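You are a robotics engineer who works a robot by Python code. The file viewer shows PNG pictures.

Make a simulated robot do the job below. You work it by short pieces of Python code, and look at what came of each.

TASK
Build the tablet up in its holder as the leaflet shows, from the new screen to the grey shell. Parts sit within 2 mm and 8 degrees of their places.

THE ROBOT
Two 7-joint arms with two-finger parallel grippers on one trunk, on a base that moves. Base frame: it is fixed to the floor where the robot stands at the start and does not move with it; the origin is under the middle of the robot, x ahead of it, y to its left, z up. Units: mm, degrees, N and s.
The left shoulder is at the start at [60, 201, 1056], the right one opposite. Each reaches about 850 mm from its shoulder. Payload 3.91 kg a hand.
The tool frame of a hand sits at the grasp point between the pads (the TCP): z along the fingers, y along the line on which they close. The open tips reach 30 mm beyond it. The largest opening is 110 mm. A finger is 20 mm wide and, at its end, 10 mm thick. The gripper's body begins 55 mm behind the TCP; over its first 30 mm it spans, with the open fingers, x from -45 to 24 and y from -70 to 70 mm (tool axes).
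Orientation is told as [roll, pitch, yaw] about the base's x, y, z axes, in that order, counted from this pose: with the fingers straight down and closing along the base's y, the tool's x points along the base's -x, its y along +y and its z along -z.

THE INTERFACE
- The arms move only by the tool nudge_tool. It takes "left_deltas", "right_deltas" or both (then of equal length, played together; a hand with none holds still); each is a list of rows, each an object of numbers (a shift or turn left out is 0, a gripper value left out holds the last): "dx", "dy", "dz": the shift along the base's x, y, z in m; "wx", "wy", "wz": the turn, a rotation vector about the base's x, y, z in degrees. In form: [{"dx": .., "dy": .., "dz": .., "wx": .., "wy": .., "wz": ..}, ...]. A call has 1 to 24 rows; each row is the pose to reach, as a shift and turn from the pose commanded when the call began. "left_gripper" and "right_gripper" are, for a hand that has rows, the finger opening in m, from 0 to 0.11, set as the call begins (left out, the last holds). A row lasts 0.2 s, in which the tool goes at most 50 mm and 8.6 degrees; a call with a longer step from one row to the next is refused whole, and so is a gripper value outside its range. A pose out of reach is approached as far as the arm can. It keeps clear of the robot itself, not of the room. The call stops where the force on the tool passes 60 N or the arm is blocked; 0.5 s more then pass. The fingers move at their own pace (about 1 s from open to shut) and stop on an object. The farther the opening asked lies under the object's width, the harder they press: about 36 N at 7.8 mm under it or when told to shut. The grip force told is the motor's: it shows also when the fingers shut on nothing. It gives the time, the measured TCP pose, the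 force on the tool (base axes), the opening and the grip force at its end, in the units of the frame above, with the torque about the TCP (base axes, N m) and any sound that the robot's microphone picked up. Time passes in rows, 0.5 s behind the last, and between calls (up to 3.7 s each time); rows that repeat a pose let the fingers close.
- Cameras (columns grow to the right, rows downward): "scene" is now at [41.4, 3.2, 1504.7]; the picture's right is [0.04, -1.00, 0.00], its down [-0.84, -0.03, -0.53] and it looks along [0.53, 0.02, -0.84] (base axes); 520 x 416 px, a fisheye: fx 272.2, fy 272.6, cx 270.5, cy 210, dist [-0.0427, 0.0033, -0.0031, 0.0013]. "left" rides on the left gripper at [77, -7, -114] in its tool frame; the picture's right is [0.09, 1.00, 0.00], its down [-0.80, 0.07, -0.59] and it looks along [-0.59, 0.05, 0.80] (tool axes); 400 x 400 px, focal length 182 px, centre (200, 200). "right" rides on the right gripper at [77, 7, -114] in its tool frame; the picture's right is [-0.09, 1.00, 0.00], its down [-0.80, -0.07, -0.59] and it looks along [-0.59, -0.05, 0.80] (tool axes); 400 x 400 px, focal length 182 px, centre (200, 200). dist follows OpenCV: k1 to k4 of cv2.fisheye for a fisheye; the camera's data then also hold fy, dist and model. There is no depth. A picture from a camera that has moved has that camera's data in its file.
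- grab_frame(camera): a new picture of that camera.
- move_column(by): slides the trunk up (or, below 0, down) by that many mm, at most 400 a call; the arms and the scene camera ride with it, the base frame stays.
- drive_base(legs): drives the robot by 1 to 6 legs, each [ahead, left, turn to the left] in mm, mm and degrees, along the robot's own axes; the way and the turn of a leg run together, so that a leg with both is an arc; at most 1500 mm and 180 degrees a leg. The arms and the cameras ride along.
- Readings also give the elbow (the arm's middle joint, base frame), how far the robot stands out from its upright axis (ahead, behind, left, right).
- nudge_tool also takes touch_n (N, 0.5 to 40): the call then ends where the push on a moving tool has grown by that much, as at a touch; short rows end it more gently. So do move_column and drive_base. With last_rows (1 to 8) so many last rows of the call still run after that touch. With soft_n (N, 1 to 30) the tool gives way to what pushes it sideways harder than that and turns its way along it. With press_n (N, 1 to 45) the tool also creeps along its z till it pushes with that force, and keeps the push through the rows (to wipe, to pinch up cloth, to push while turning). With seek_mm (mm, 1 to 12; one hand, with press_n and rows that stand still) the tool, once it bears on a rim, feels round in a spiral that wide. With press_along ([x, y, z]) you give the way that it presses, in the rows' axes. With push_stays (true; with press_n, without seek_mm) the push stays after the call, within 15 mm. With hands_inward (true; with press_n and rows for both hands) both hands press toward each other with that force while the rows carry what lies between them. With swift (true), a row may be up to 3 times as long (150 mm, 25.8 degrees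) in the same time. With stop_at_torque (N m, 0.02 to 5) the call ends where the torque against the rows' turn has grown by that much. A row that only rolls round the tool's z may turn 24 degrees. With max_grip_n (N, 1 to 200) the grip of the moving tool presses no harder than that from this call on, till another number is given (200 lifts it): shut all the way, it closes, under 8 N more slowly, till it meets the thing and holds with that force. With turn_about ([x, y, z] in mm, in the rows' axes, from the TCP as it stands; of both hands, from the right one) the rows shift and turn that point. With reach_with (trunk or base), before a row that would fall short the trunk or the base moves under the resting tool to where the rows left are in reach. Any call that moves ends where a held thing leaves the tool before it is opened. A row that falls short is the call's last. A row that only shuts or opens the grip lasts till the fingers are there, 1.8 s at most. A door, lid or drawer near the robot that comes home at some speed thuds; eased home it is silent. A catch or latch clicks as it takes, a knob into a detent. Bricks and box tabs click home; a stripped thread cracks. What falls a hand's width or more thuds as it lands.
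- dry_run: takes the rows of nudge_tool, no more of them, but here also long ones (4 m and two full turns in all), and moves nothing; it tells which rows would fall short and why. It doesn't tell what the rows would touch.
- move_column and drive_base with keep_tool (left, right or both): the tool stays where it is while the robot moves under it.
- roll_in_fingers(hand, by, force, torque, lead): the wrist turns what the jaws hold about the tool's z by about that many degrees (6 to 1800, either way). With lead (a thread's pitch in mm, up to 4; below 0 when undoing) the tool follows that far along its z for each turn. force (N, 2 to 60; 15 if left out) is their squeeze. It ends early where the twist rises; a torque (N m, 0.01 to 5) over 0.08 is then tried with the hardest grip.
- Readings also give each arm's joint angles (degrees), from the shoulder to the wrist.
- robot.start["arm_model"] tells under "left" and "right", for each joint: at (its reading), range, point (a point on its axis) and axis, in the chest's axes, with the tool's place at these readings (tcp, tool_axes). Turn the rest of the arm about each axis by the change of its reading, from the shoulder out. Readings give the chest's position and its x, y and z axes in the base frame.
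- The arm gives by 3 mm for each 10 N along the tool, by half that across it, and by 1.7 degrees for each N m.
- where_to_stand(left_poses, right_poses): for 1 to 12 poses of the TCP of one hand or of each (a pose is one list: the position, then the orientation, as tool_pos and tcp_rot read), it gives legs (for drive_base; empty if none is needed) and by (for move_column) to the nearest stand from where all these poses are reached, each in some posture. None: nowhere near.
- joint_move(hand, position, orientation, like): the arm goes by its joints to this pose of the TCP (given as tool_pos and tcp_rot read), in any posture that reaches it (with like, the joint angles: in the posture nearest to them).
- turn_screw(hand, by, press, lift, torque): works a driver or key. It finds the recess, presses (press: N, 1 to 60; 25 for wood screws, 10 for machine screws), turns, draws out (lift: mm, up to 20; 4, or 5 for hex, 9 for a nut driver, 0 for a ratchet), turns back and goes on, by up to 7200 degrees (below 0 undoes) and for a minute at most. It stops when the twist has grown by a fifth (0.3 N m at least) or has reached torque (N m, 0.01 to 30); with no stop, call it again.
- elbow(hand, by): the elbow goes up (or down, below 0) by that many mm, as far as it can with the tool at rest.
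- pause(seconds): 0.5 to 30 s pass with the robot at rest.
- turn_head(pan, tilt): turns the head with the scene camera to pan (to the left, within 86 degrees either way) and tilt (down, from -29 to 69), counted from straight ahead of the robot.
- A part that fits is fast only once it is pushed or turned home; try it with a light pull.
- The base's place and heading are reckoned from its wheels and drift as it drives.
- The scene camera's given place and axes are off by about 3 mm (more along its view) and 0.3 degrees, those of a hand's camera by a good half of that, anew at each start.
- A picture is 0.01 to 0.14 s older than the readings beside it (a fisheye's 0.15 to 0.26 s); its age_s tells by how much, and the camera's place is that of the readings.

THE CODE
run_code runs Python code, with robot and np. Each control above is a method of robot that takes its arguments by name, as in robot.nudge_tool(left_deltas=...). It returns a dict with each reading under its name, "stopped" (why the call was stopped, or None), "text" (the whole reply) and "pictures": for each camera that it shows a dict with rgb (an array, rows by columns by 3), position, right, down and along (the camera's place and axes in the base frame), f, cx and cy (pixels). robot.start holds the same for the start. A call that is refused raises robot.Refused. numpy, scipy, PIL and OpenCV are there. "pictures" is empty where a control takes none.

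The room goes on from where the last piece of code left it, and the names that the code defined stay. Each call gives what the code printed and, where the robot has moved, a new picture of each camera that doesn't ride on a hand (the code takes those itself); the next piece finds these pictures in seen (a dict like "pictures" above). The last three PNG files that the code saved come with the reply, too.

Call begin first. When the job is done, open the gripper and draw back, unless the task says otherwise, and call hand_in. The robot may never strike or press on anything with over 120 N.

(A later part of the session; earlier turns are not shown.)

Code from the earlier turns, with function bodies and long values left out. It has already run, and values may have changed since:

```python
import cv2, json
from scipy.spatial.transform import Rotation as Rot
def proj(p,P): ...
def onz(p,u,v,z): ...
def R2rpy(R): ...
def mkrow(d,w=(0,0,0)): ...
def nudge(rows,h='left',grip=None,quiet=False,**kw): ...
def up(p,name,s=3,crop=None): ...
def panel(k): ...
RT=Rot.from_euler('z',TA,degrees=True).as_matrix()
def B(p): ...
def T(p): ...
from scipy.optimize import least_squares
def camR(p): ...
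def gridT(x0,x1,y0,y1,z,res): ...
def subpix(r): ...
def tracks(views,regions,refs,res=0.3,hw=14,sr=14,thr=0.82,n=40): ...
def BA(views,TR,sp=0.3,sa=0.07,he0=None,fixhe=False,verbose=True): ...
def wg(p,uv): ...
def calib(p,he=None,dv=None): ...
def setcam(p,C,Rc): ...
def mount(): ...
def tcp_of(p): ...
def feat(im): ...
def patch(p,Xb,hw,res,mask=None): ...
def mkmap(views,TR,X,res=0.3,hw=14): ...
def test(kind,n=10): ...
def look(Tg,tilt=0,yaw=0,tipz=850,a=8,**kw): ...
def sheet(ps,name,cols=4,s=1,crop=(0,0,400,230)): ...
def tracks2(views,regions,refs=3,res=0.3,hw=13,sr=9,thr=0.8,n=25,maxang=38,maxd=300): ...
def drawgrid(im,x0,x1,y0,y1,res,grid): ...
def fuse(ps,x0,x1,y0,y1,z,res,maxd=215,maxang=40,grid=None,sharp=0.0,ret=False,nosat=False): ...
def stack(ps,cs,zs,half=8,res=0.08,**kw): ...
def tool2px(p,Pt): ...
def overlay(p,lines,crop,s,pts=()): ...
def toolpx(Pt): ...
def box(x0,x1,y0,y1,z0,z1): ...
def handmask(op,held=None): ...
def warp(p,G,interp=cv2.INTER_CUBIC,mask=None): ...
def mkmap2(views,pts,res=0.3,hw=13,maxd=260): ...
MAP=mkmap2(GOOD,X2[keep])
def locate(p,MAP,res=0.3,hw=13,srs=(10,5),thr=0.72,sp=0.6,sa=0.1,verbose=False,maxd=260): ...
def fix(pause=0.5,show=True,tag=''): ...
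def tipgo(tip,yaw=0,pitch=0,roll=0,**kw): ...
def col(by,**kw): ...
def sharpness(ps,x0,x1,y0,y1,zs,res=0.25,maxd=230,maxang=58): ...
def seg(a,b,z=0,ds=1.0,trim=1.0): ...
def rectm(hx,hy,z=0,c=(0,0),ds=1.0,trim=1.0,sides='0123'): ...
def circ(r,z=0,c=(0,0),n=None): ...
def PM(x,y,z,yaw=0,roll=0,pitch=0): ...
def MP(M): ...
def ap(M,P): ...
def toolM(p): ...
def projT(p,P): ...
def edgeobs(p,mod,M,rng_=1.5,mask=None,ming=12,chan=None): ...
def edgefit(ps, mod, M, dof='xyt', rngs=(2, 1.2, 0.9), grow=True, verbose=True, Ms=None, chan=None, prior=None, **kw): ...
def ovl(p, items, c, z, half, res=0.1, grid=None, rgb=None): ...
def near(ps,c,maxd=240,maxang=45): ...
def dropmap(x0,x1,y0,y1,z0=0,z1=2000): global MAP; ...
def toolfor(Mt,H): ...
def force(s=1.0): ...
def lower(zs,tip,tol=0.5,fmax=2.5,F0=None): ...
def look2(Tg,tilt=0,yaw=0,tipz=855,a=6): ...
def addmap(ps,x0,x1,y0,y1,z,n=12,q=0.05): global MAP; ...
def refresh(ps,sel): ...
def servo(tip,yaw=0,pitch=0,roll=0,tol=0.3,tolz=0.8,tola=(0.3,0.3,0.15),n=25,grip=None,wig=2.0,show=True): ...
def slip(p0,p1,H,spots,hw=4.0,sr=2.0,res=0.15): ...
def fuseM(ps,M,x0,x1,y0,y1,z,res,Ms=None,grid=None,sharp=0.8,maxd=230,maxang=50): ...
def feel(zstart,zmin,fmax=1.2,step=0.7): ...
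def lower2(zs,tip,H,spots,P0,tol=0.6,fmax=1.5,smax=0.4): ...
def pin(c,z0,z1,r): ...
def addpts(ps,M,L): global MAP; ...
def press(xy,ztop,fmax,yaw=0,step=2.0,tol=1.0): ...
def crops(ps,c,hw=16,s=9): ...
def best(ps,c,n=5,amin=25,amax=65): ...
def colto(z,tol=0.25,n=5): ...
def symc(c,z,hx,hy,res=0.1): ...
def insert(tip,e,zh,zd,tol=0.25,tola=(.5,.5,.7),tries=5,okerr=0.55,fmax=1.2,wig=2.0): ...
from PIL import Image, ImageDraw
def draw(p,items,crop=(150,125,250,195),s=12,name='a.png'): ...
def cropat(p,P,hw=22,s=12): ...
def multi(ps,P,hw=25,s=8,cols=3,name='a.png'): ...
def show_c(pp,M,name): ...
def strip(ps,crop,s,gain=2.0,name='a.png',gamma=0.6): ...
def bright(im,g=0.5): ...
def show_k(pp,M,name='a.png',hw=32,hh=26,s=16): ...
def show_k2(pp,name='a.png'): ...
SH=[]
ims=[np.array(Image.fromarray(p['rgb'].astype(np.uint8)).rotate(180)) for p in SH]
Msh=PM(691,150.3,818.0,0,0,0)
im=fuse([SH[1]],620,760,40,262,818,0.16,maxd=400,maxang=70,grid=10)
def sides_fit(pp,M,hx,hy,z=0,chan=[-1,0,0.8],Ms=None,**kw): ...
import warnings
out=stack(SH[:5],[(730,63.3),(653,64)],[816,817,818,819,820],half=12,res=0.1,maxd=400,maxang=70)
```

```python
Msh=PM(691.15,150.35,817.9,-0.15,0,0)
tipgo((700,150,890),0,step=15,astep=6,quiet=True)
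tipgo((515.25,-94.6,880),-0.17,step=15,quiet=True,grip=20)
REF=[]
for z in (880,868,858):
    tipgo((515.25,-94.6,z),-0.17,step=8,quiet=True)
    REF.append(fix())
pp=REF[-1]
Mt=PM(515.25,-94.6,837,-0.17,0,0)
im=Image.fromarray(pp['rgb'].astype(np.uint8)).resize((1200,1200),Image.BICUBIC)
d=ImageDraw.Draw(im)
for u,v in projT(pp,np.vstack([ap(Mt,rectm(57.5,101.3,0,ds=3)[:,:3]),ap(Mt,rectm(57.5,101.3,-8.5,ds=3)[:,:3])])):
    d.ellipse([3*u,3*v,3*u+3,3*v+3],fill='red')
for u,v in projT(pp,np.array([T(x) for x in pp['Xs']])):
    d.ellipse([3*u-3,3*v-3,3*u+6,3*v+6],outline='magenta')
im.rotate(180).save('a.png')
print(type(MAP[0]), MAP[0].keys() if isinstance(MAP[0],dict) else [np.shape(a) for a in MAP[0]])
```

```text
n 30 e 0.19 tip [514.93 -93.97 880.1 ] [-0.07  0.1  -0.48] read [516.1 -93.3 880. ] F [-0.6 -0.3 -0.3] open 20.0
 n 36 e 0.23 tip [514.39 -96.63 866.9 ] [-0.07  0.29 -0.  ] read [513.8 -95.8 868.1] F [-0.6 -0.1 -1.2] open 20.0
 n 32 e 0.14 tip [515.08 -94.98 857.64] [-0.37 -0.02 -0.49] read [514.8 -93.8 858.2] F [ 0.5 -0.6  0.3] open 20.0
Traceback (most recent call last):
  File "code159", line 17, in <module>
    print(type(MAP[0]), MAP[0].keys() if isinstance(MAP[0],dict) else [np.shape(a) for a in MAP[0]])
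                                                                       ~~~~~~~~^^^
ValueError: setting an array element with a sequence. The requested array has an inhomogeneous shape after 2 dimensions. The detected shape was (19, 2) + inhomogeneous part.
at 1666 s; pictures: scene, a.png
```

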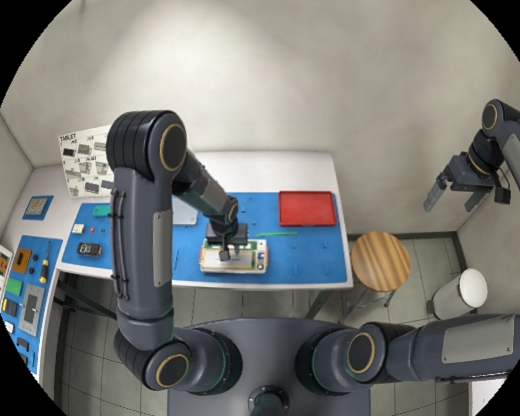

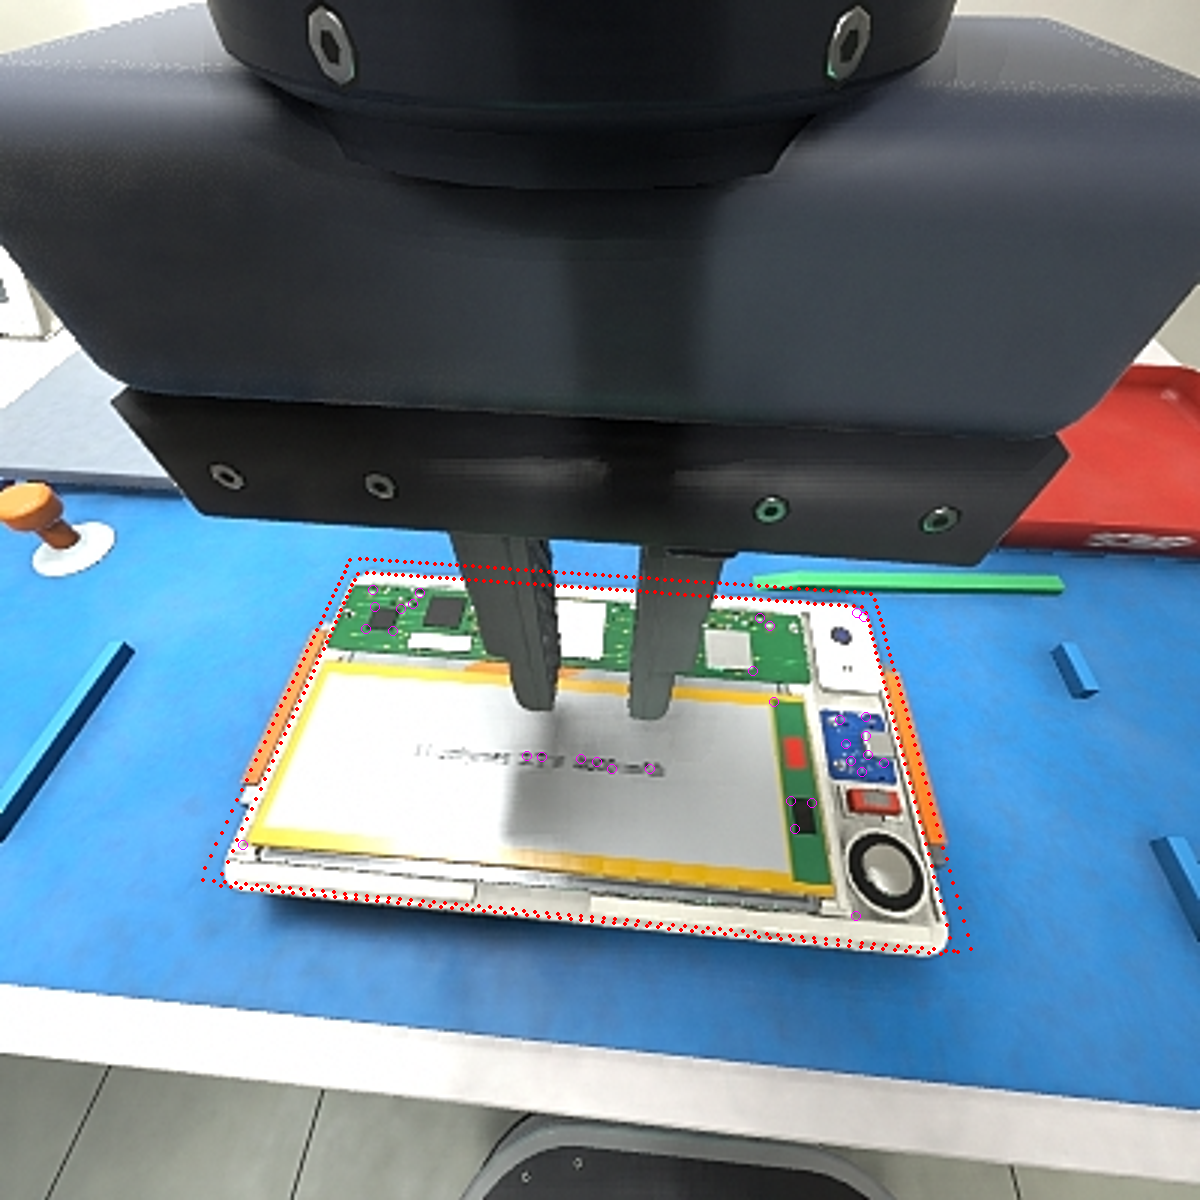

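```python
for dx,dy,z in [(0,0,862),(1,1,856),(-1,0,864),(0,-1,858),(0,0,872)]:
    tipgo((515.25+dx,-94.6+dy,z),-0.17,step=8,quiet=True)
    REF.append(fix())
from scipy.ndimage import map_coordinates as mapc, gaussian_filter
SHBOX=box(-60,60,-104,104,46,62)   # tool frame, shell under the cup
def prof(rgb,uv,n,half,ds=0.25):
    t=np.c_[-n[:,1],n[:,0]]; s=np.arange(-half,half+1e-6,ds); tt=np.array([-2,-1,0,1,2.])
    Q=uv[:,None,None,:]+s[None,:,None,None]*n[:,None,None,:]+tt[None,None,:,None]*t[:,None,None,:]
    return np.stack([mapc(rgb[...,c].astype(float),[Q[...,1],Q[...,0]],order=3,mode='nearest').mean(2) for c in range(3)],-1)
def mkeref(p):
    g=[gaussian_filter(p['rgb'][...,c].astype(float),0.9) for c in range(3)]
    gx=np.stack([np.gradient(a,axis=1) for a in g],-1); gy=np.stack([np.gradient(a,axis=0) for a in g],-1)
    J=[gaussian_filter(a,1.2) for a in ((gx*gx).sum(-1),(gx*gy).sum(-1),(gy*gy).sum(-1))]
    tr=J[0]+J[2]; df=np.sqrt((J[0]-J[2])**2+4*J[1]**2); th=0.5*np.arctan2(2*J[1],J[0]-J[2]); mag=np.sqrt((gx*gx+gy*gy).sum(-1))
    m=cv2.erode(handmask(20,SHBOX),np.ones((13,13),np.uint8))>0; m[:7]=0;m[:,:7]=0;m[:,-7:]=0; m[235:]=0
    ok=m&(mag>9)&(df>0.75*tr); vs,us=np.nonzero(ok); o=np.argsort(-mag[vs,us]); taken=np.zeros((400,400),bool); E=[]
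    C=T(p['position']); Rc=RT.T@camR(p)
    for i in o:
        u,v=us[i],vs[i]
        if taken[v,u]: continue
        taken[max(v-2,0):v+3,max(u-2,0):u+3]=True
        d=Rc@np.array([(u-199.5)/p['f'],(v-199.5)/p['f'],1]); P=C+d*(801.9-C[2])/d[2]; kind='mat'
        if P[0]<TEX-3:
            if 95<u<240 and v<40: continue
            P=C+d*(0-C[2])/d[2]; kind='floor'
        elif P[0]>440:
            if P[0]>615 or (P[1]>110 and P[0]>560): continue
            if -225<P[1]<40 and P[0]<585: continue
            P=C+d*((804 if P[0]>585 else 806)-C[2])/d[2]; kind='obj'
        E.append((B(P),(u,v),(np.cos(th[v,u]),np.sin(th[v,u])),kind))
    X=np.array([e[0] for e in E]); uv=np.array([e[1] for e in E],float); n=np.array([e[2] for e in E])
    G=np.gradient(prof(p['rgb'],uv,n,3),axis=1)
    return dict(X=X,uv=uv,n=n,G=G,kind=[e[3] for e in E],C=p['position'].copy(),p=p)
pp=REF[2]
print([np.round(T(onz(pp,(200,v),801.0)),1) if False else 0 for v in (30,)])
C=T(pp['position']); Rc=RT.T@camR(pp)
for u,v in [(200,399-1087/3),(200,399-1030/3),(390,399-1055/3)]:
    d=Rc@np.array([(u-199.5)/pp['f'],(v-199.5)/pp['f'],1]); print(np.round(C+d*(801-C[2])/d[2],1))
```

```text
n 32 e 0.15 tip [514.98 -95.93 861.02] [ 0.19  0.04 -0.  ] read [515.3 -96.3 860.3] F [-0.2  0.9 -0.6] open 20.0
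 n 31 e 0.18 tip [515.53 -93.38 856.07] [-0.03  0.15 -0.25] read [515.6 -92.7 855.6] F [ 0.2  0.8 -0.8] open 20.0
 n 33 e 0.16 tip [515.1  -96.23 865.06] [-0.07  0.12 -0.24] read [516.  -96.9 864.1] F [-0.  -0.7  0.5] open 20.0
 n 32 e 0.15 tip [513.94 -95.55 858.3 ] [-0.01  0.06 -0.21] read [515.4 -95.  857.8] F [ 0.  -0.6  0.1] open 20.0
 n 29 e 0.23 tip [513.88 -95.46 871.85] [-0.07  0.62 -0.27] read [514.5 -95.7 872.5] F [ 0.9  0.6 -0.3] open 20.0
[0]
[ 421.4 -103.9  801. ]
[ 433.6 -102.9  801. ]
[415.7  55.1 801. ]
at 1675 s; pictures: scene
```

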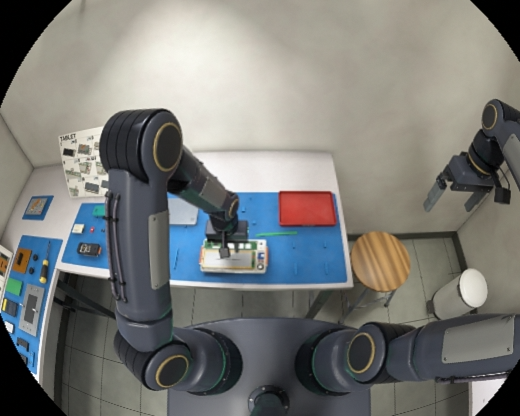

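```python
TEX=416
EREF=[mkeref(p) for p in REF]
print([ (len(e['X']),e['kind'].count('floor'),e['kind'].count('obj')) for e in EREF])
def locate_e(p,refs,sp=0.8,sa=0.12,nref=4):
    C0=p.get('C0',p['position']).copy(); R0_=p.get('R0',camR(p)).copy(); p['C0']=C0;p['R0']=R0_
    setcam(p,C0,R0_)
    refs=sorted(refs,key=lambda r:np.linalg.norm(r['C']-C0))[:nref]
    mk=cv2.erode(p['mask'],np.ones((7,7),np.uint8))
    for sr in (3,1.25):
        Xs=[];N=[];D=[]
        for r in refs:
            uv=proj(p,r['X']); ok=(uv[:,0]>6)&(uv[:,0]<393)&(uv[:,1]>6)&(uv[:,1]<393)
            ok[ok]=mk[np.round(uv[ok,1]).astype(int),np.round(uv[ok,0]).astype(int)]>0
            uv=uv[ok]; n=r['n'][ok]; G0=r['G'][ok]; X=r['X'][ok]
            G=np.gradient(prof(p['rgb'],uv,n,3+sr),axis=1); K=G0.shape[1]; ns=G.shape[1]-K+1
            cc=np.stack([(G[:,i:i+K]*G0).sum((1,2))/np.sqrt((G[:,i:i+K]**2).sum((1,2))*(G0**2).sum((1,2))+1e-9) for i in range(ns)],1)
            j=cc.argmax(1); g=(j>0)&(j<ns-1)&(cc.max(1)>0.8); idx=np.nonzero(g)[0]; j=j[g]
            a,b,c=cc[idx,j-1],cc[idx,j],cc[idx,j+1]; s=(j+0.5*(a-c)/(a-2*b+c))*0.25-sr
            Xs.append(X[g]);N.append(n[g]);D.append((uv[g]*n[g]).sum(1)+s)
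        Xs=np.vstack(Xs);N=np.vstack(N);D=np.concatenate(D)
        if len(Xs)<30: p['nloc']=0;p['eloc']=9; return None
        def rs(x,raw=False):
            Rc=Rot.from_rotvec(x[3:],degrees=True).as_matrix()@R0_
            q=(Xs-C0-x[:3])@Rc; e=((q[:,:2]/q[:,2:]*p['f']+199.5)*N).sum(1)-D
            if raw: return e
            e=e/0.2; e=e/np.sqrt(np.sqrt(1+e**2/2))/np.sqrt(len(refs)*3)
            return np.r_[e,x[:3]/sp,x[3:]/sa]
        x=least_squares(rs,np.zeros(6)).x
        setcam(p,C0+x[:3],Rot.from_rotvec(x[3:],degrees=True).as_matrix()@R0_)
    p['nloc']=len(Xs); p['eloc']=np.median(abs(rs(x,True))); p['Xs']=Xs; p['corr']=x
    return x
for i,p0 in enumerate(REF):
    q=dict(p0); q['mask']=handmask(20,SHBOX)
    locate_e(q,[e for j,e in enumerate(EREF) if j!=i])
    S=np.array([[0,0,55.]]); 
    D=ap(toolM(q),S)[0]-ap(toolM(p0),S)[0]
    print(i,q['nloc'],round(q['eloc'],2),np.round(D,2),np.round(R2rpy(toolM(q)[:3,:3])-R2rpy(toolM(p0)[:3,:3]),2))
pp=REF[2]; e=EREF[2]
im=Image.fromarray(pp['rgb'].astype(np.uint8)).resize((1200,1200),Image.BICUBIC); d=ImageDraw.Draw(im)
for (u,v),k in zip(e['uv'],e['kind']): d.ellipse([3*u-1,3*v-1,3*u+4,3*v+4],fill={'mat':'red','floor':'yellow','obj':'magenta'}[k])
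im.rotate(180).crop((0,450,1200,1200)).save('a.png')
```

```text
[(445, 39, 149), (456, 38, 124), (454, 37, 96), (443, 33, 100), (399, 28, 96), (440, 37, 115), (445, 34, 99), (477, 43, 145)]
0 1783 0.14 [-0.14 -0.17 -0.01] [ 0.05 -0.02  0.01]
1 1774 0.13 [-0.01 -0.02 -0.  ] [0.11 0.02 0.05]
2 1643 0.11 [-0.02  0.01  0.07] [0.01 0.   0.02]
3 1699 0.11 [ 0.06  0.01 -0.11] [-0.04 -0.04  0.03]
4 1655 0.1 [-0.08  0.01  0.15] [-0.02  0.03  0.  ]
5 1736 0.15 [ 0.03 -0.05 -0.13] [ 0.01 -0.03 -0.02]
6 1690 0.1 [-0.01 -0.    0.06] [-0.03  0.06 -0.06]
7 1753 0.14 [-0.13  0.01  0.2 ] [-0.01 -0.04  0.01]
at 1675 s; pictures: a.png
```

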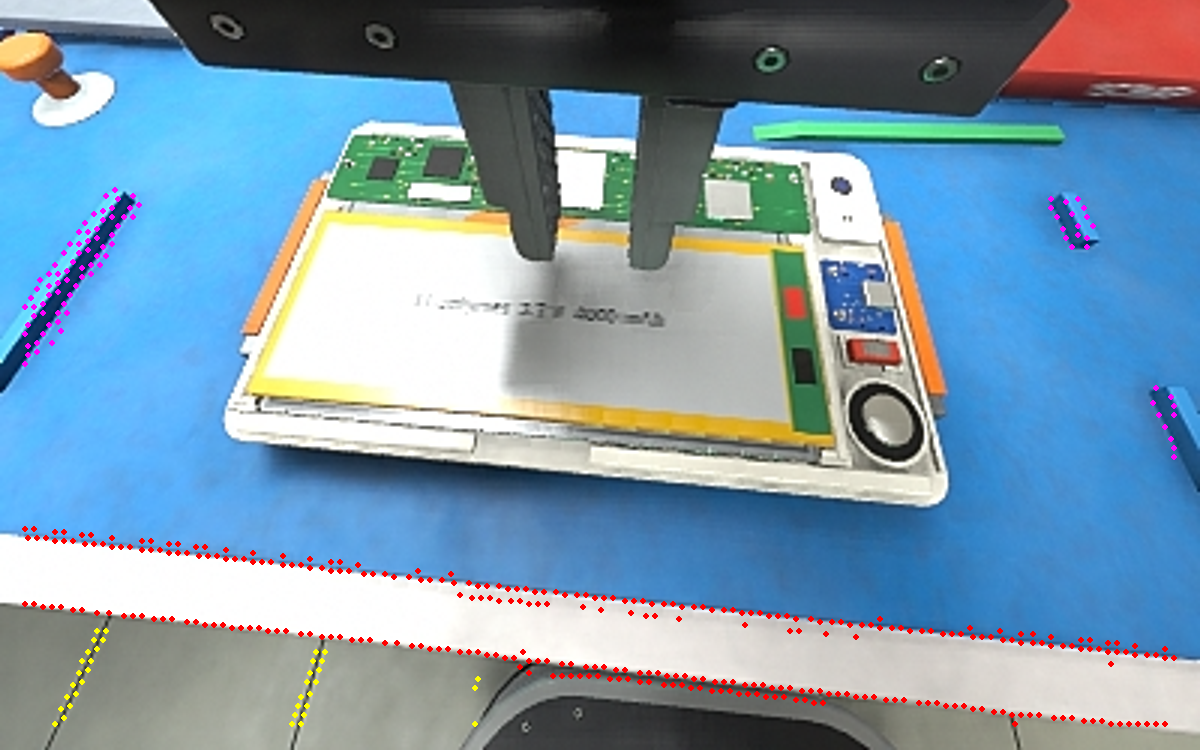

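```python
_locate0=locate
EMODE=False
def locate(p,MAP,**kw):
    return locate_e(p,EREF) if EMODE else _locate0(p,MAP,**kw)
tipgo((540,0,875),0,step=15,quiet=True,grip=40)
tipgo((595.5,162.8,870),0,step=15,quiet=True)
tipgo((595.5,162.8,843),0,step=8,quiet=True)
Pc=fix()
def show_cup(pp,c,name='a.png'):
    u,v=projT(pp,np.array([[c[0],c[1],820]]))[0]; u=int(u);v=int(v)
    draw(pp,[(circ(17,802.3,c)[:,:3],'red'),(circ(10.3,832.5,c)[:,:3],'lime'),(circ(10,821,c)[:,:3],'cyan')],crop=(u-45,v-35,u+45,v+35),s=12,name=name)
show_cup(Pc,(595.5,162.8))
Mr=edgefit([Pc],circ(17,0),PM(595.5,162.8,802.3,0,0,0),dof='xy',grow=True,chan=[-1,0,0],rngs=(2,1.2))
```

```text
n 12 e 0.11 tip [596.39 164.18 844.06] [-0.4   0.19  0.36] read [598.4 163.3 843.6] F [ 0.3 -0.7 -0.5] open 40.1
  fit n 103 mad 0.08 {'g': -0.01} [595.27 163.74 802.3    0.     0.     0.  ]
at 1683 s; pictures: scene, a.png
```

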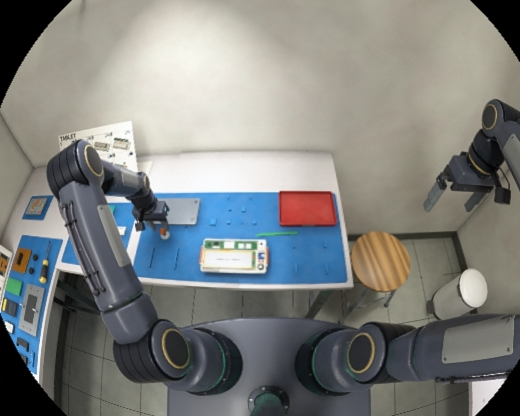

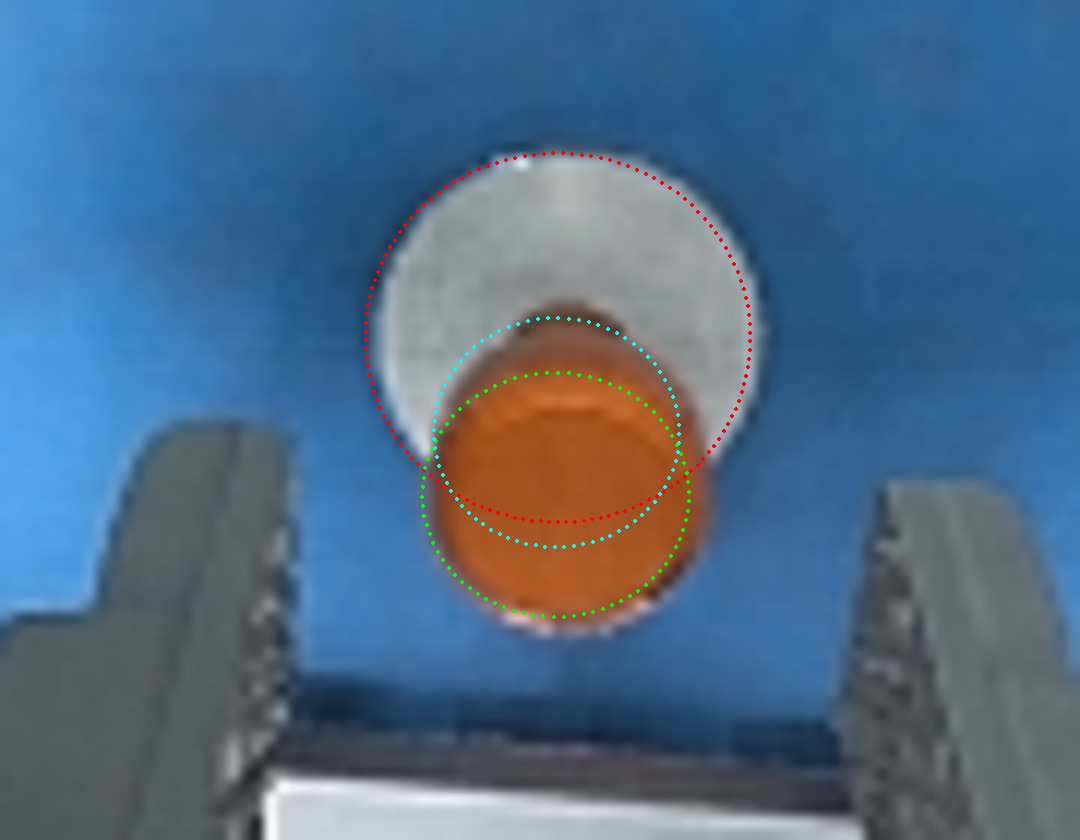

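```python
CUP=np.array([595.3,163.75])
tipgo((CUP[0],CUP[1]-0.2,826),0,step=6,quiet=True)
servo((CUP[0],CUP[1]-0.2,819),0,tol=0.4,tolz=0.7,tola=(0.25,0.25,0.4))
Pb=fix()
r=nudge([mkrow((0,0,0))]*12,grip=12,max_grip_n=34)
Pg=fix()
show_cup(Pg,CUP)
```

```text
servo it 18 n 0 e 9.00 tip [595.06 163.27 819.16] err [ 0.24  0.28 -0.16] [-0.08 -0.11  0.12] F [ 0.3 -0.6 -0.5] open 40.1
 n 0 e 9.00 tip [594.95 163.3  819.05] [-0.08 -0.11  0.13] read [596.1 163.1 818.1] F [-0.9  0.1 -0.8] open 40.1
t=1705 pos [525.5, 324.8, 847.7] rot [0.0, -0.1, 16.5] F [0.9, -0.4, 0.1] T [0.0, 0.02, 0.0] open 20.2 grip 30.5 stop=None left joints allow a turn about the tool's z of: [190.0, -240.0]
 n 0 e 9.00 tip [594.62 163.36 818.57] [-0.08 -0.05  0.13] read [595.9 163.2 817.7] F [-0.1  0.4  0.5] open 20.2
at 1706 s; pictures: scene, a.png
```

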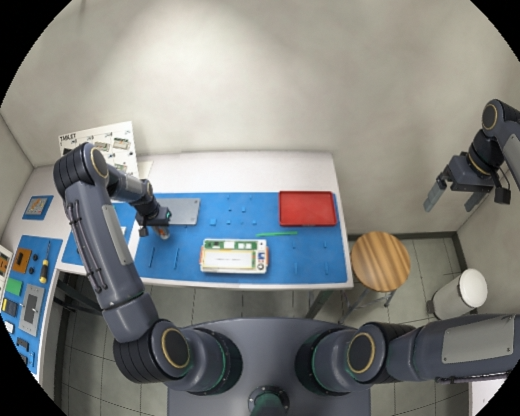

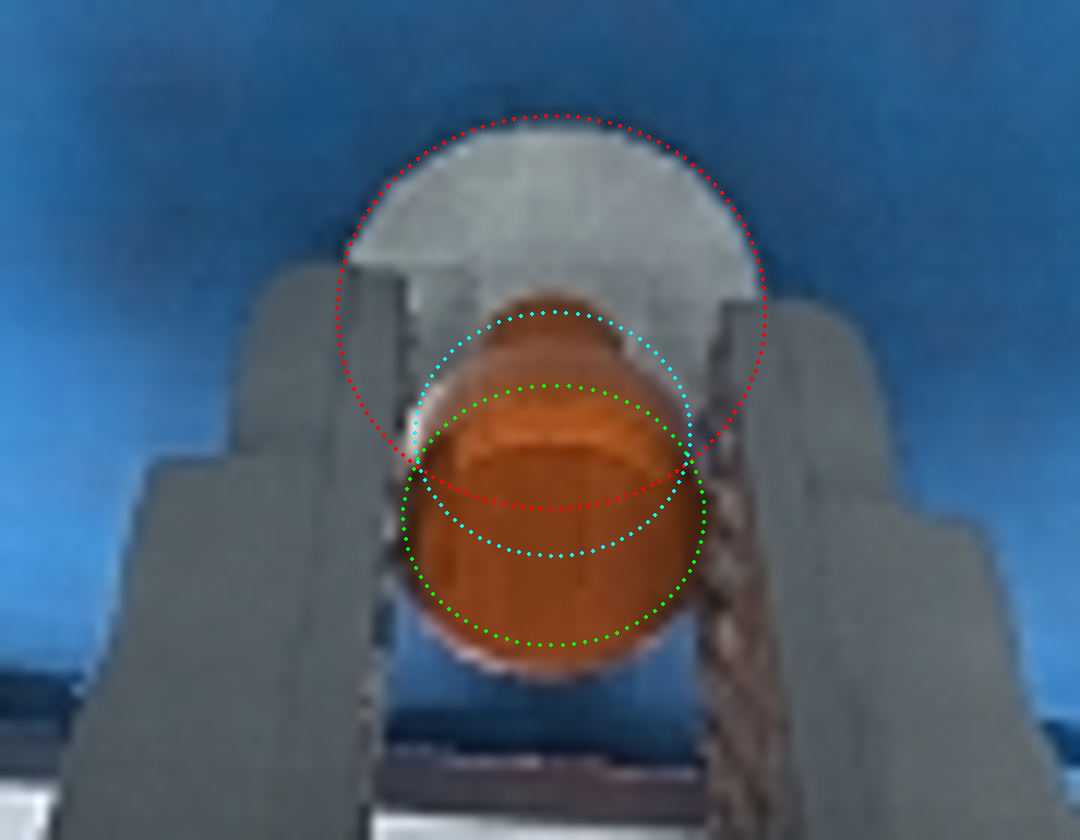

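```python
dropmap(575,615,143,185,800,840)
f0=force(); print(f0)
r=nudge([mkrow((0,0,z)) for z in (1,2,3,4,5,6,6)],touch_n=8)
print([l for l in r['text'].split('\n') if 'heard' in l])
print(force()-f0)
P1=fix()
up(P1,'a.png',10,(150,110,250,210))
```

```text
map 121 121
[-0.0417736  -0.07109829  0.01      ]
t=1708 pos [523.8, 324.5, 854.0] rot [0.0, -0.1, 16.5] F [0.9, -0.5, -0.6] T [0.0, -0.02, 0.03] open 20.2 grip 30.1 stop=None left joints allow a turn about the tool's z of: [190.0, -240.0]
[]
[ 0.08579298  0.07899091 -0.26      ]
 n 0 e 9.00 tip [594.56 164.48 825.51] [-0.16 -0.16  0.11] read [594.3 163.4 823.9] F [-0.5 -0.2  0.3] open 20.2
at 1710 s; pictures: scene, a.png
```

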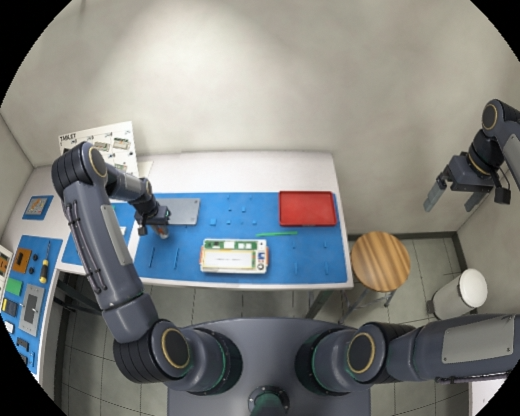

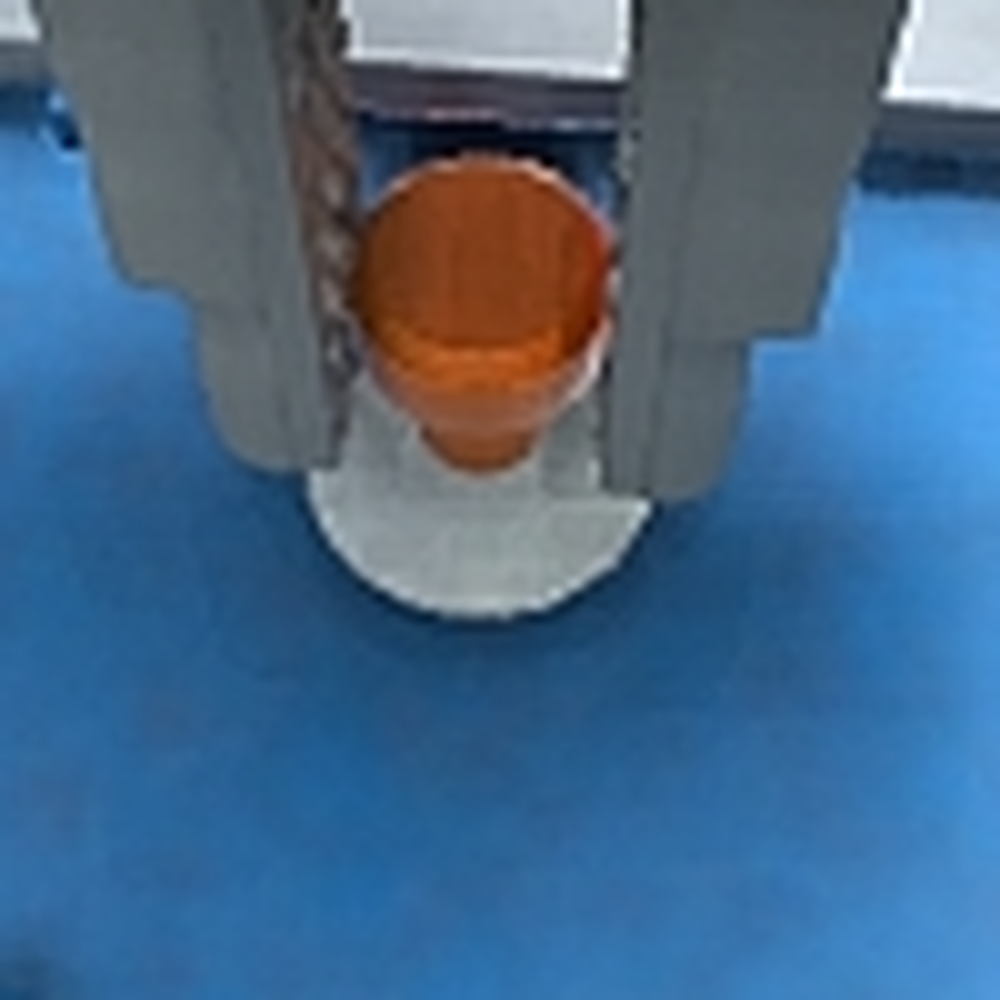

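```python
HELD=box(-18,18,-18,18,10,48)
tipgo((595,163.5,855),0,step=8,quiet=True)
tipgo((691.15,150.15,855),-0.15,step=12,quiet=True)
p=fix()
tipgo((691.15,150.15,840),-0.15,step=6,quiet=True)
servo((691.15,150.15,838),-0.15,tol=0.4,tolz=0.8,tola=(0.15,0.15,0.25))
Pa=fix()
print(sides_fit(Pa,Msh,57.5,101.3))
up(Pa,'a.png',3)
```

```text
n 15 e 0.13 tip [690.32 149.72 851.62] [-0.09 -0.04 -0.42] read [690.6 149.4 851.6] F [-0.5 -0.9  0. ] open 20.2
servo it 23 n 15 e 0.12 tip [690.81 149.56 838.34] err [ 0.34  0.59 -0.34] [-0.08 -0.   -0.06] F [-1.2  0.1 -0.4] open 20.5
 n 15 e 0.12 tip [690.81 149.6  838.53] [-0.07  0.   -0.06] read [690.1 149.9 838.9] F [-0.  -0.7  0.2] open 20.5
{'0': (np.float64(57.17), np.float64(0.01)), '1': (np.float64(101.55), np.float64(0.06)), '2': (np.float64(-58.4), np.float64(0.4)), '3': (np.float64(-101.12), np.float64(0.05))}
at 1738 s; pictures: scene, a.png
```

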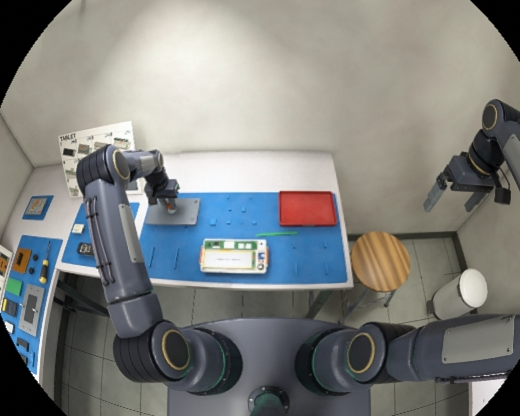

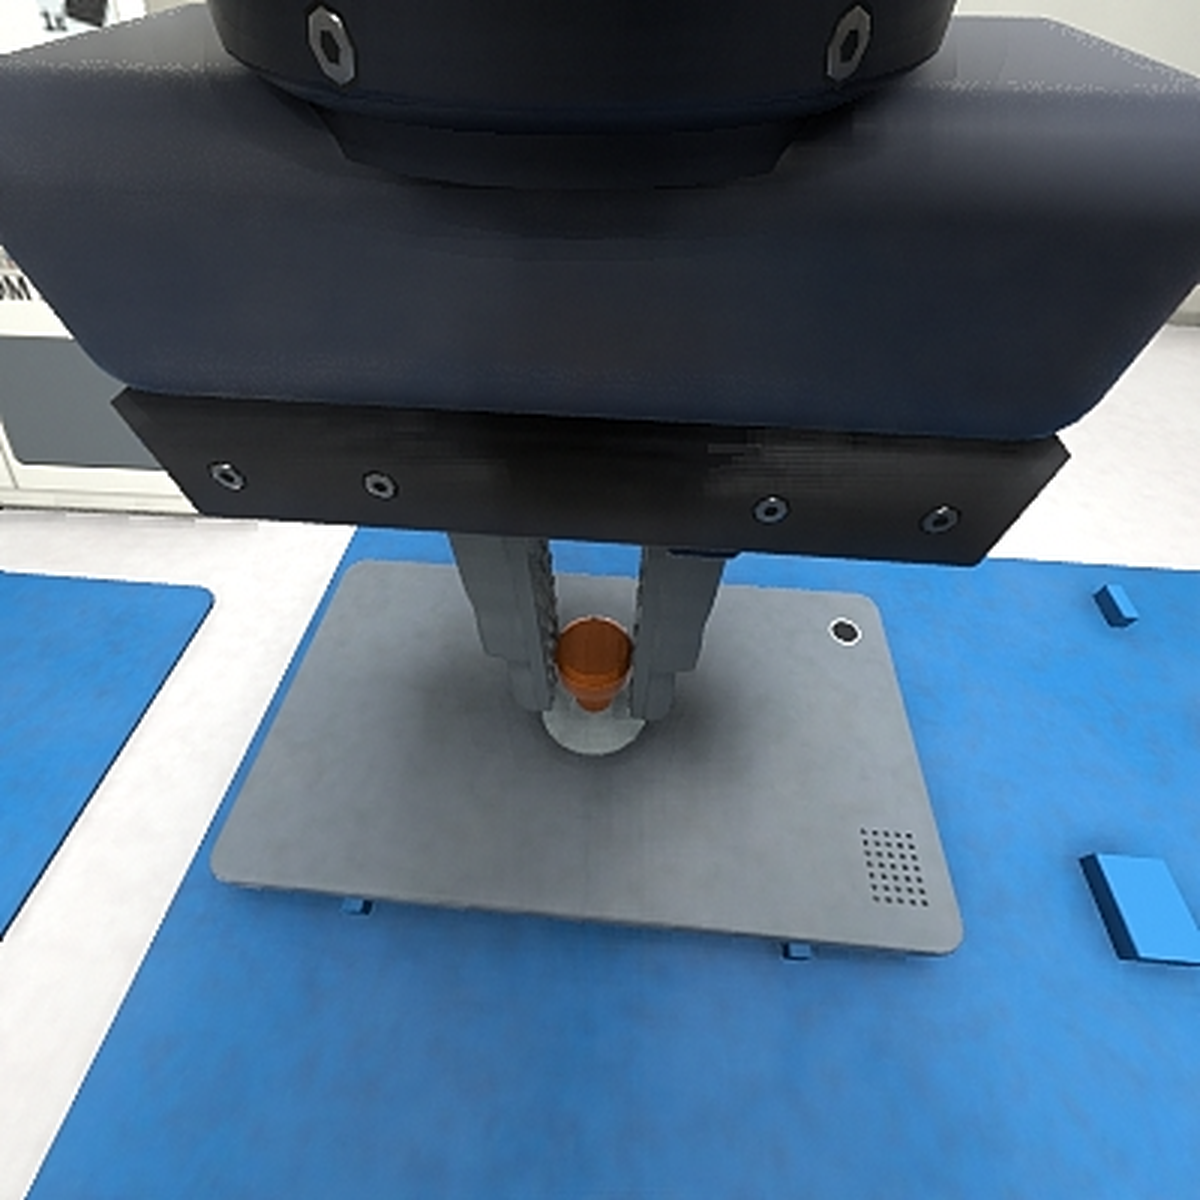

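```python
f0=force()
col(-3.0,touch_n=3)
for k in range(12):
    p=fix(pause=0,show=False); dF=force(0.6)-f0
    print(np.round(p['tip'],2),R2rpy(p['R']).round(2),np.round(dF,1),p['open'])
    if dF[2]>11: break
    col(-1.0)
Pp=fix()
up(Pp,'a.png',10,(150,110,250,210))
```

```text
[690.48 149.56 835.71] [-0.05 -0.01 -0.06] [0.4 0.7 0. ] 20.5
[690.32 149.71 835.06] [-0.11 -0.03 -0.1 ] [0.3 0.7 0.4] 20.5
[690.25 149.58 834.18] [-0.01 -0.04 -0.07] [-0.   0.5  0.5] 20.5
[690.38 149.73 834.01] [-0.01 -0.04 -0.1 ] [-0.2  0.1  2.5] 20.5
[690.37 149.73 834.01] [ 0.02 -0.08 -0.1 ] [-0.7  0.5  4.7] 20.5
[690.37 149.75 834.04] [ 0.03 -0.08 -0.1 ] [-0.9  0.2  6.6] 20.5
[690.39 149.73 834.03] [ 0.03 -0.05 -0.1 ] [-1.3  0.5  8.6] 20.5
[690.41 149.72 834.01] [ 0.05 -0.07 -0.1 ] [-2.   0.6 10.9] 20.5
[690.44 149.72 834.03] [ 0.06 -0.01 -0.09] [-2.9  0.6 13.5] 20.5
 n 16 e 0.13 tip [690.46 149.74 834.07] [ 0.06 -0.01 -0.09] read [690.6 149.1 833.4] F [-2.6 -0.3 12.7] open 20.5
at 1751 s; pictures: scene, a.png
```

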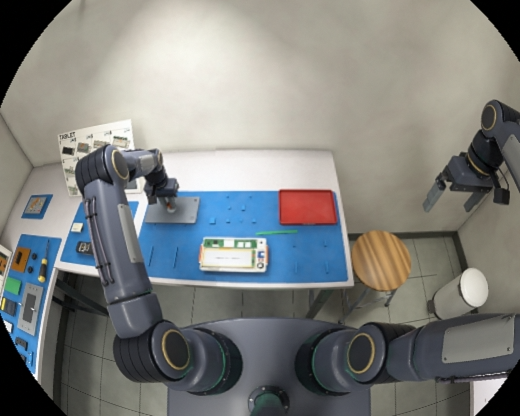

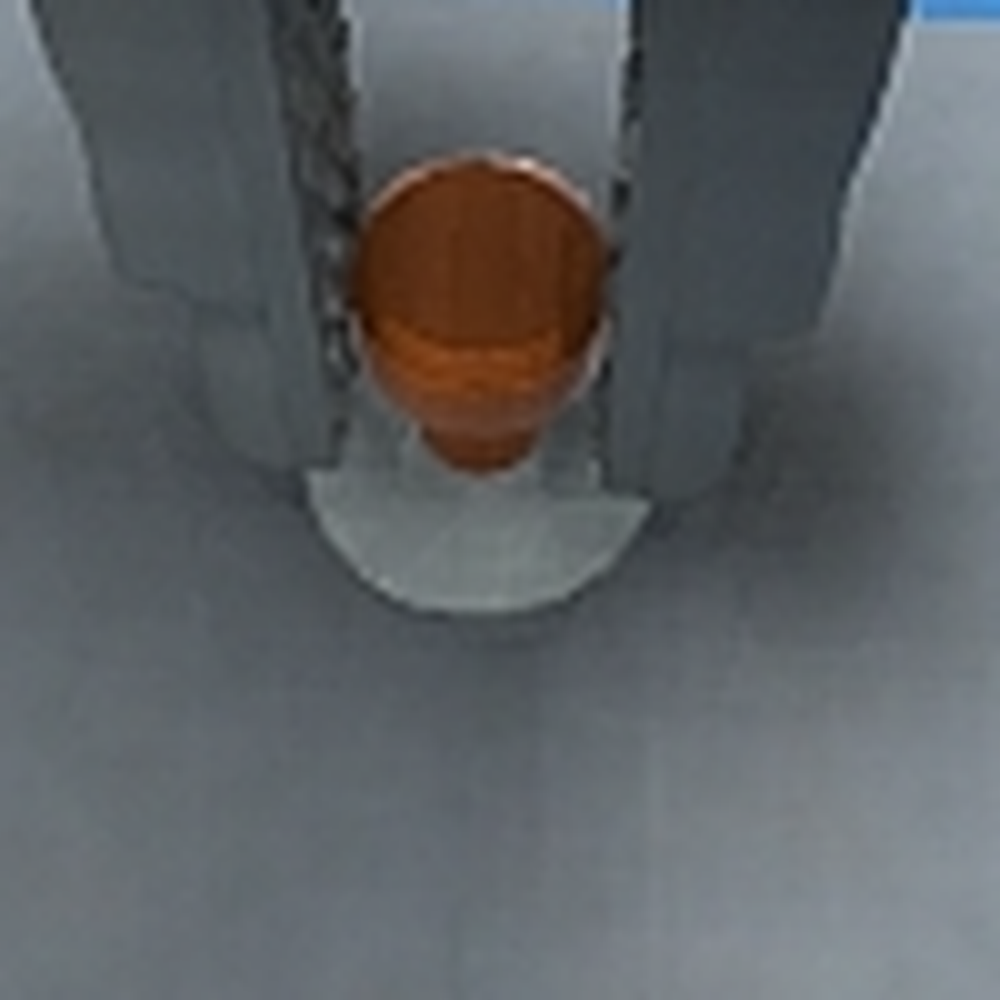

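```python
Hsh=np.linalg.inv(toolM(Pp))@Msh; print(MP(Hsh))
print(sides_fit(Pp,Hsh,57.5,101.3,Ms=[toolM(Pp)]))
col(5); print(force()-f0)
col(5); print(force()-f0)
dropmap(630,752,45,255,812,825)
P1=fix()
print(sides_fit(P1,Hsh,57.5,101.3,Ms=[toolM(P1)]))
a=np.array(Image.fromarray(Pp['rgb'].astype(np.uint8)).rotate(180).crop((40,170,400,350)).resize((1260,630),Image.BICUBIC))
b=np.array(Image.fromarray(P1['rgb'].astype(np.uint8)).rotate(180).crop((40,170,400,350)).resize((1260,630),Image.BICUBIC))
Image.fromarray(np.vstack([a,b])).save('a.png')
```

```text
[  -0.68872124    0.59695519   46.16741363 -179.9407846   179.94354011   -0.00633937]
{'0': (np.float64(57.51), np.float64(-0.05)), '1': (np.float64(102.01), np.float64(-0.01)), '2': (np.float64(-58.35), np.float64(0.3)), '3': (np.float64(-101.2), np.float64(-0.05))}
[-0.09355621  0.67383027  2.09      ]
[ 0.15920176  0.32841254 -0.38      ]
map 121 103
 n 0 e 9.00 tip [690.15 148.86 838.16] [-0.14  0.03 -0.05] read [690.2 149.6 839. ] F [ 0.5  0.4 -0.1] open 20.5
{'0': (np.float64(57.38), np.float64(-0.18)), '1': (np.float64(101.81), np.float64(-0.24)), '2': (np.float64(-58.44), np.float64(0.36)), '3': (np.float64(-101.13), np.float64(0.01))}
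at 1755 s; pictures: scene, a.png
```

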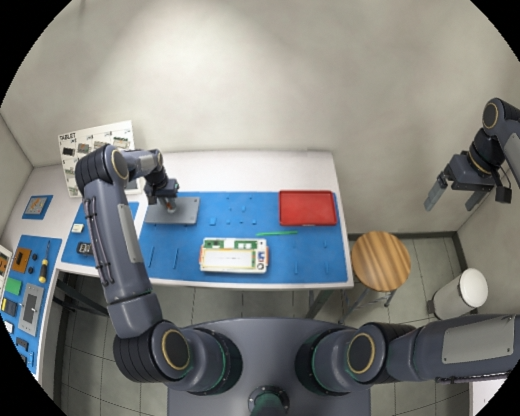

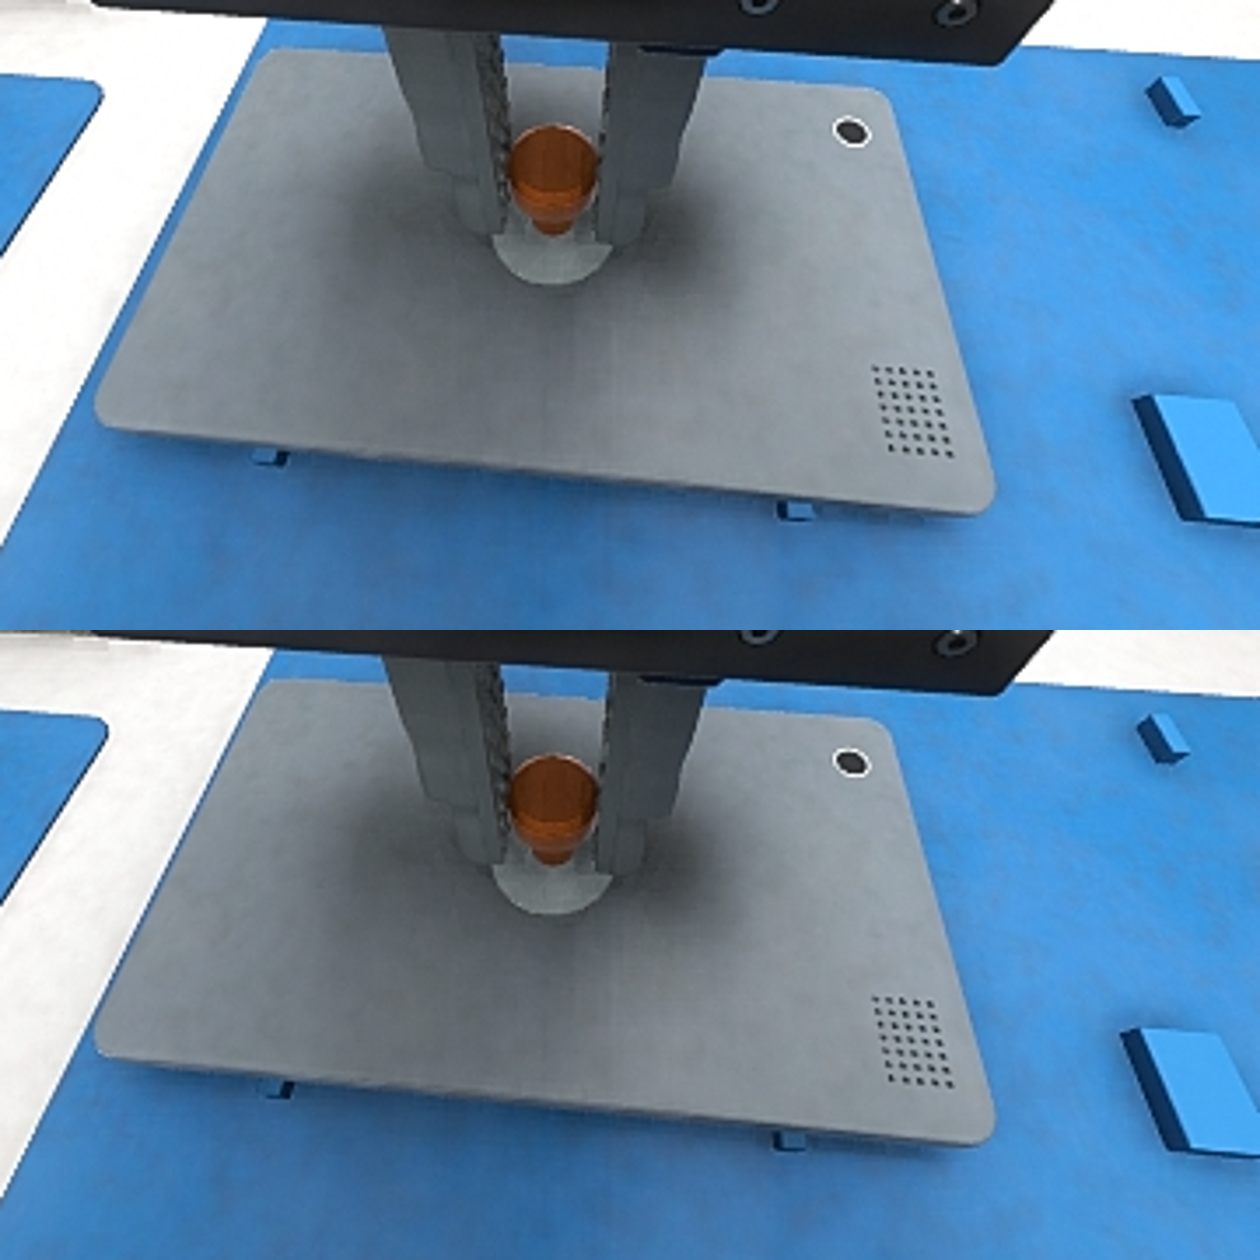

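```python
HELD=SHBOX=box(-60,60,-104,104,45,57)
Mt=PM(515.25,-94.6,836.9,-0.17,0,0)
tip,e=toolfor(Mt,Hsh); print(tip,e)
tipgo((690.3,149.3,876),-0.1,step=6,quiet=True)
tipgo((tip[0],tip[1],876),e[2],step=14,quiet=True)
EMODE=True
tipgo((tip[0],tip[1],868),e[2],step=4,quiet=True)
P3=fix(pause=0)
print(sides_fit(P3,Hsh,57.5,101.3,Ms=[toolM(P3)],mask=handmask(20.5)))
def show_s(pp,name='a.png',H=None):
    M=toolM(pp)@(Hsh if H is None else H)
    draw(pp,[(ap(M,rectm(57.5,101.3,0,ds=3,trim=6)[:,:3]),'red'),(ap(M,circ(5.2,0,(39.08,-87.05),n=12)[:,:3]),'red')],crop=(60,60,350,230),s=4,name=name)
    Image.open(name).rotate(180).save(name)
show_s(P3)
```

```text
[514.55828974 -95.21154819 853.0667406 ] [ 0.05645331 -0.00639772 -0.11079087]
 n 1738 e 0.13 tip [516.03 -96.06 868.85] [ 0.05 -0.36 -0.16] read [516.2 -96.  869.2] F [ 0.8 -0.  -1.1] open 20.5
{'0': (np.float64(57.36), np.float64(-0.22)), '1': (np.float64(102.16), np.float64(-0.21)), '2': (np.float64(-57.33), np.float64(0.08)), '3': (np.float64(-101.09), np.float64(-0.06))}
at 1764 s; pictures: scene, a.png
```

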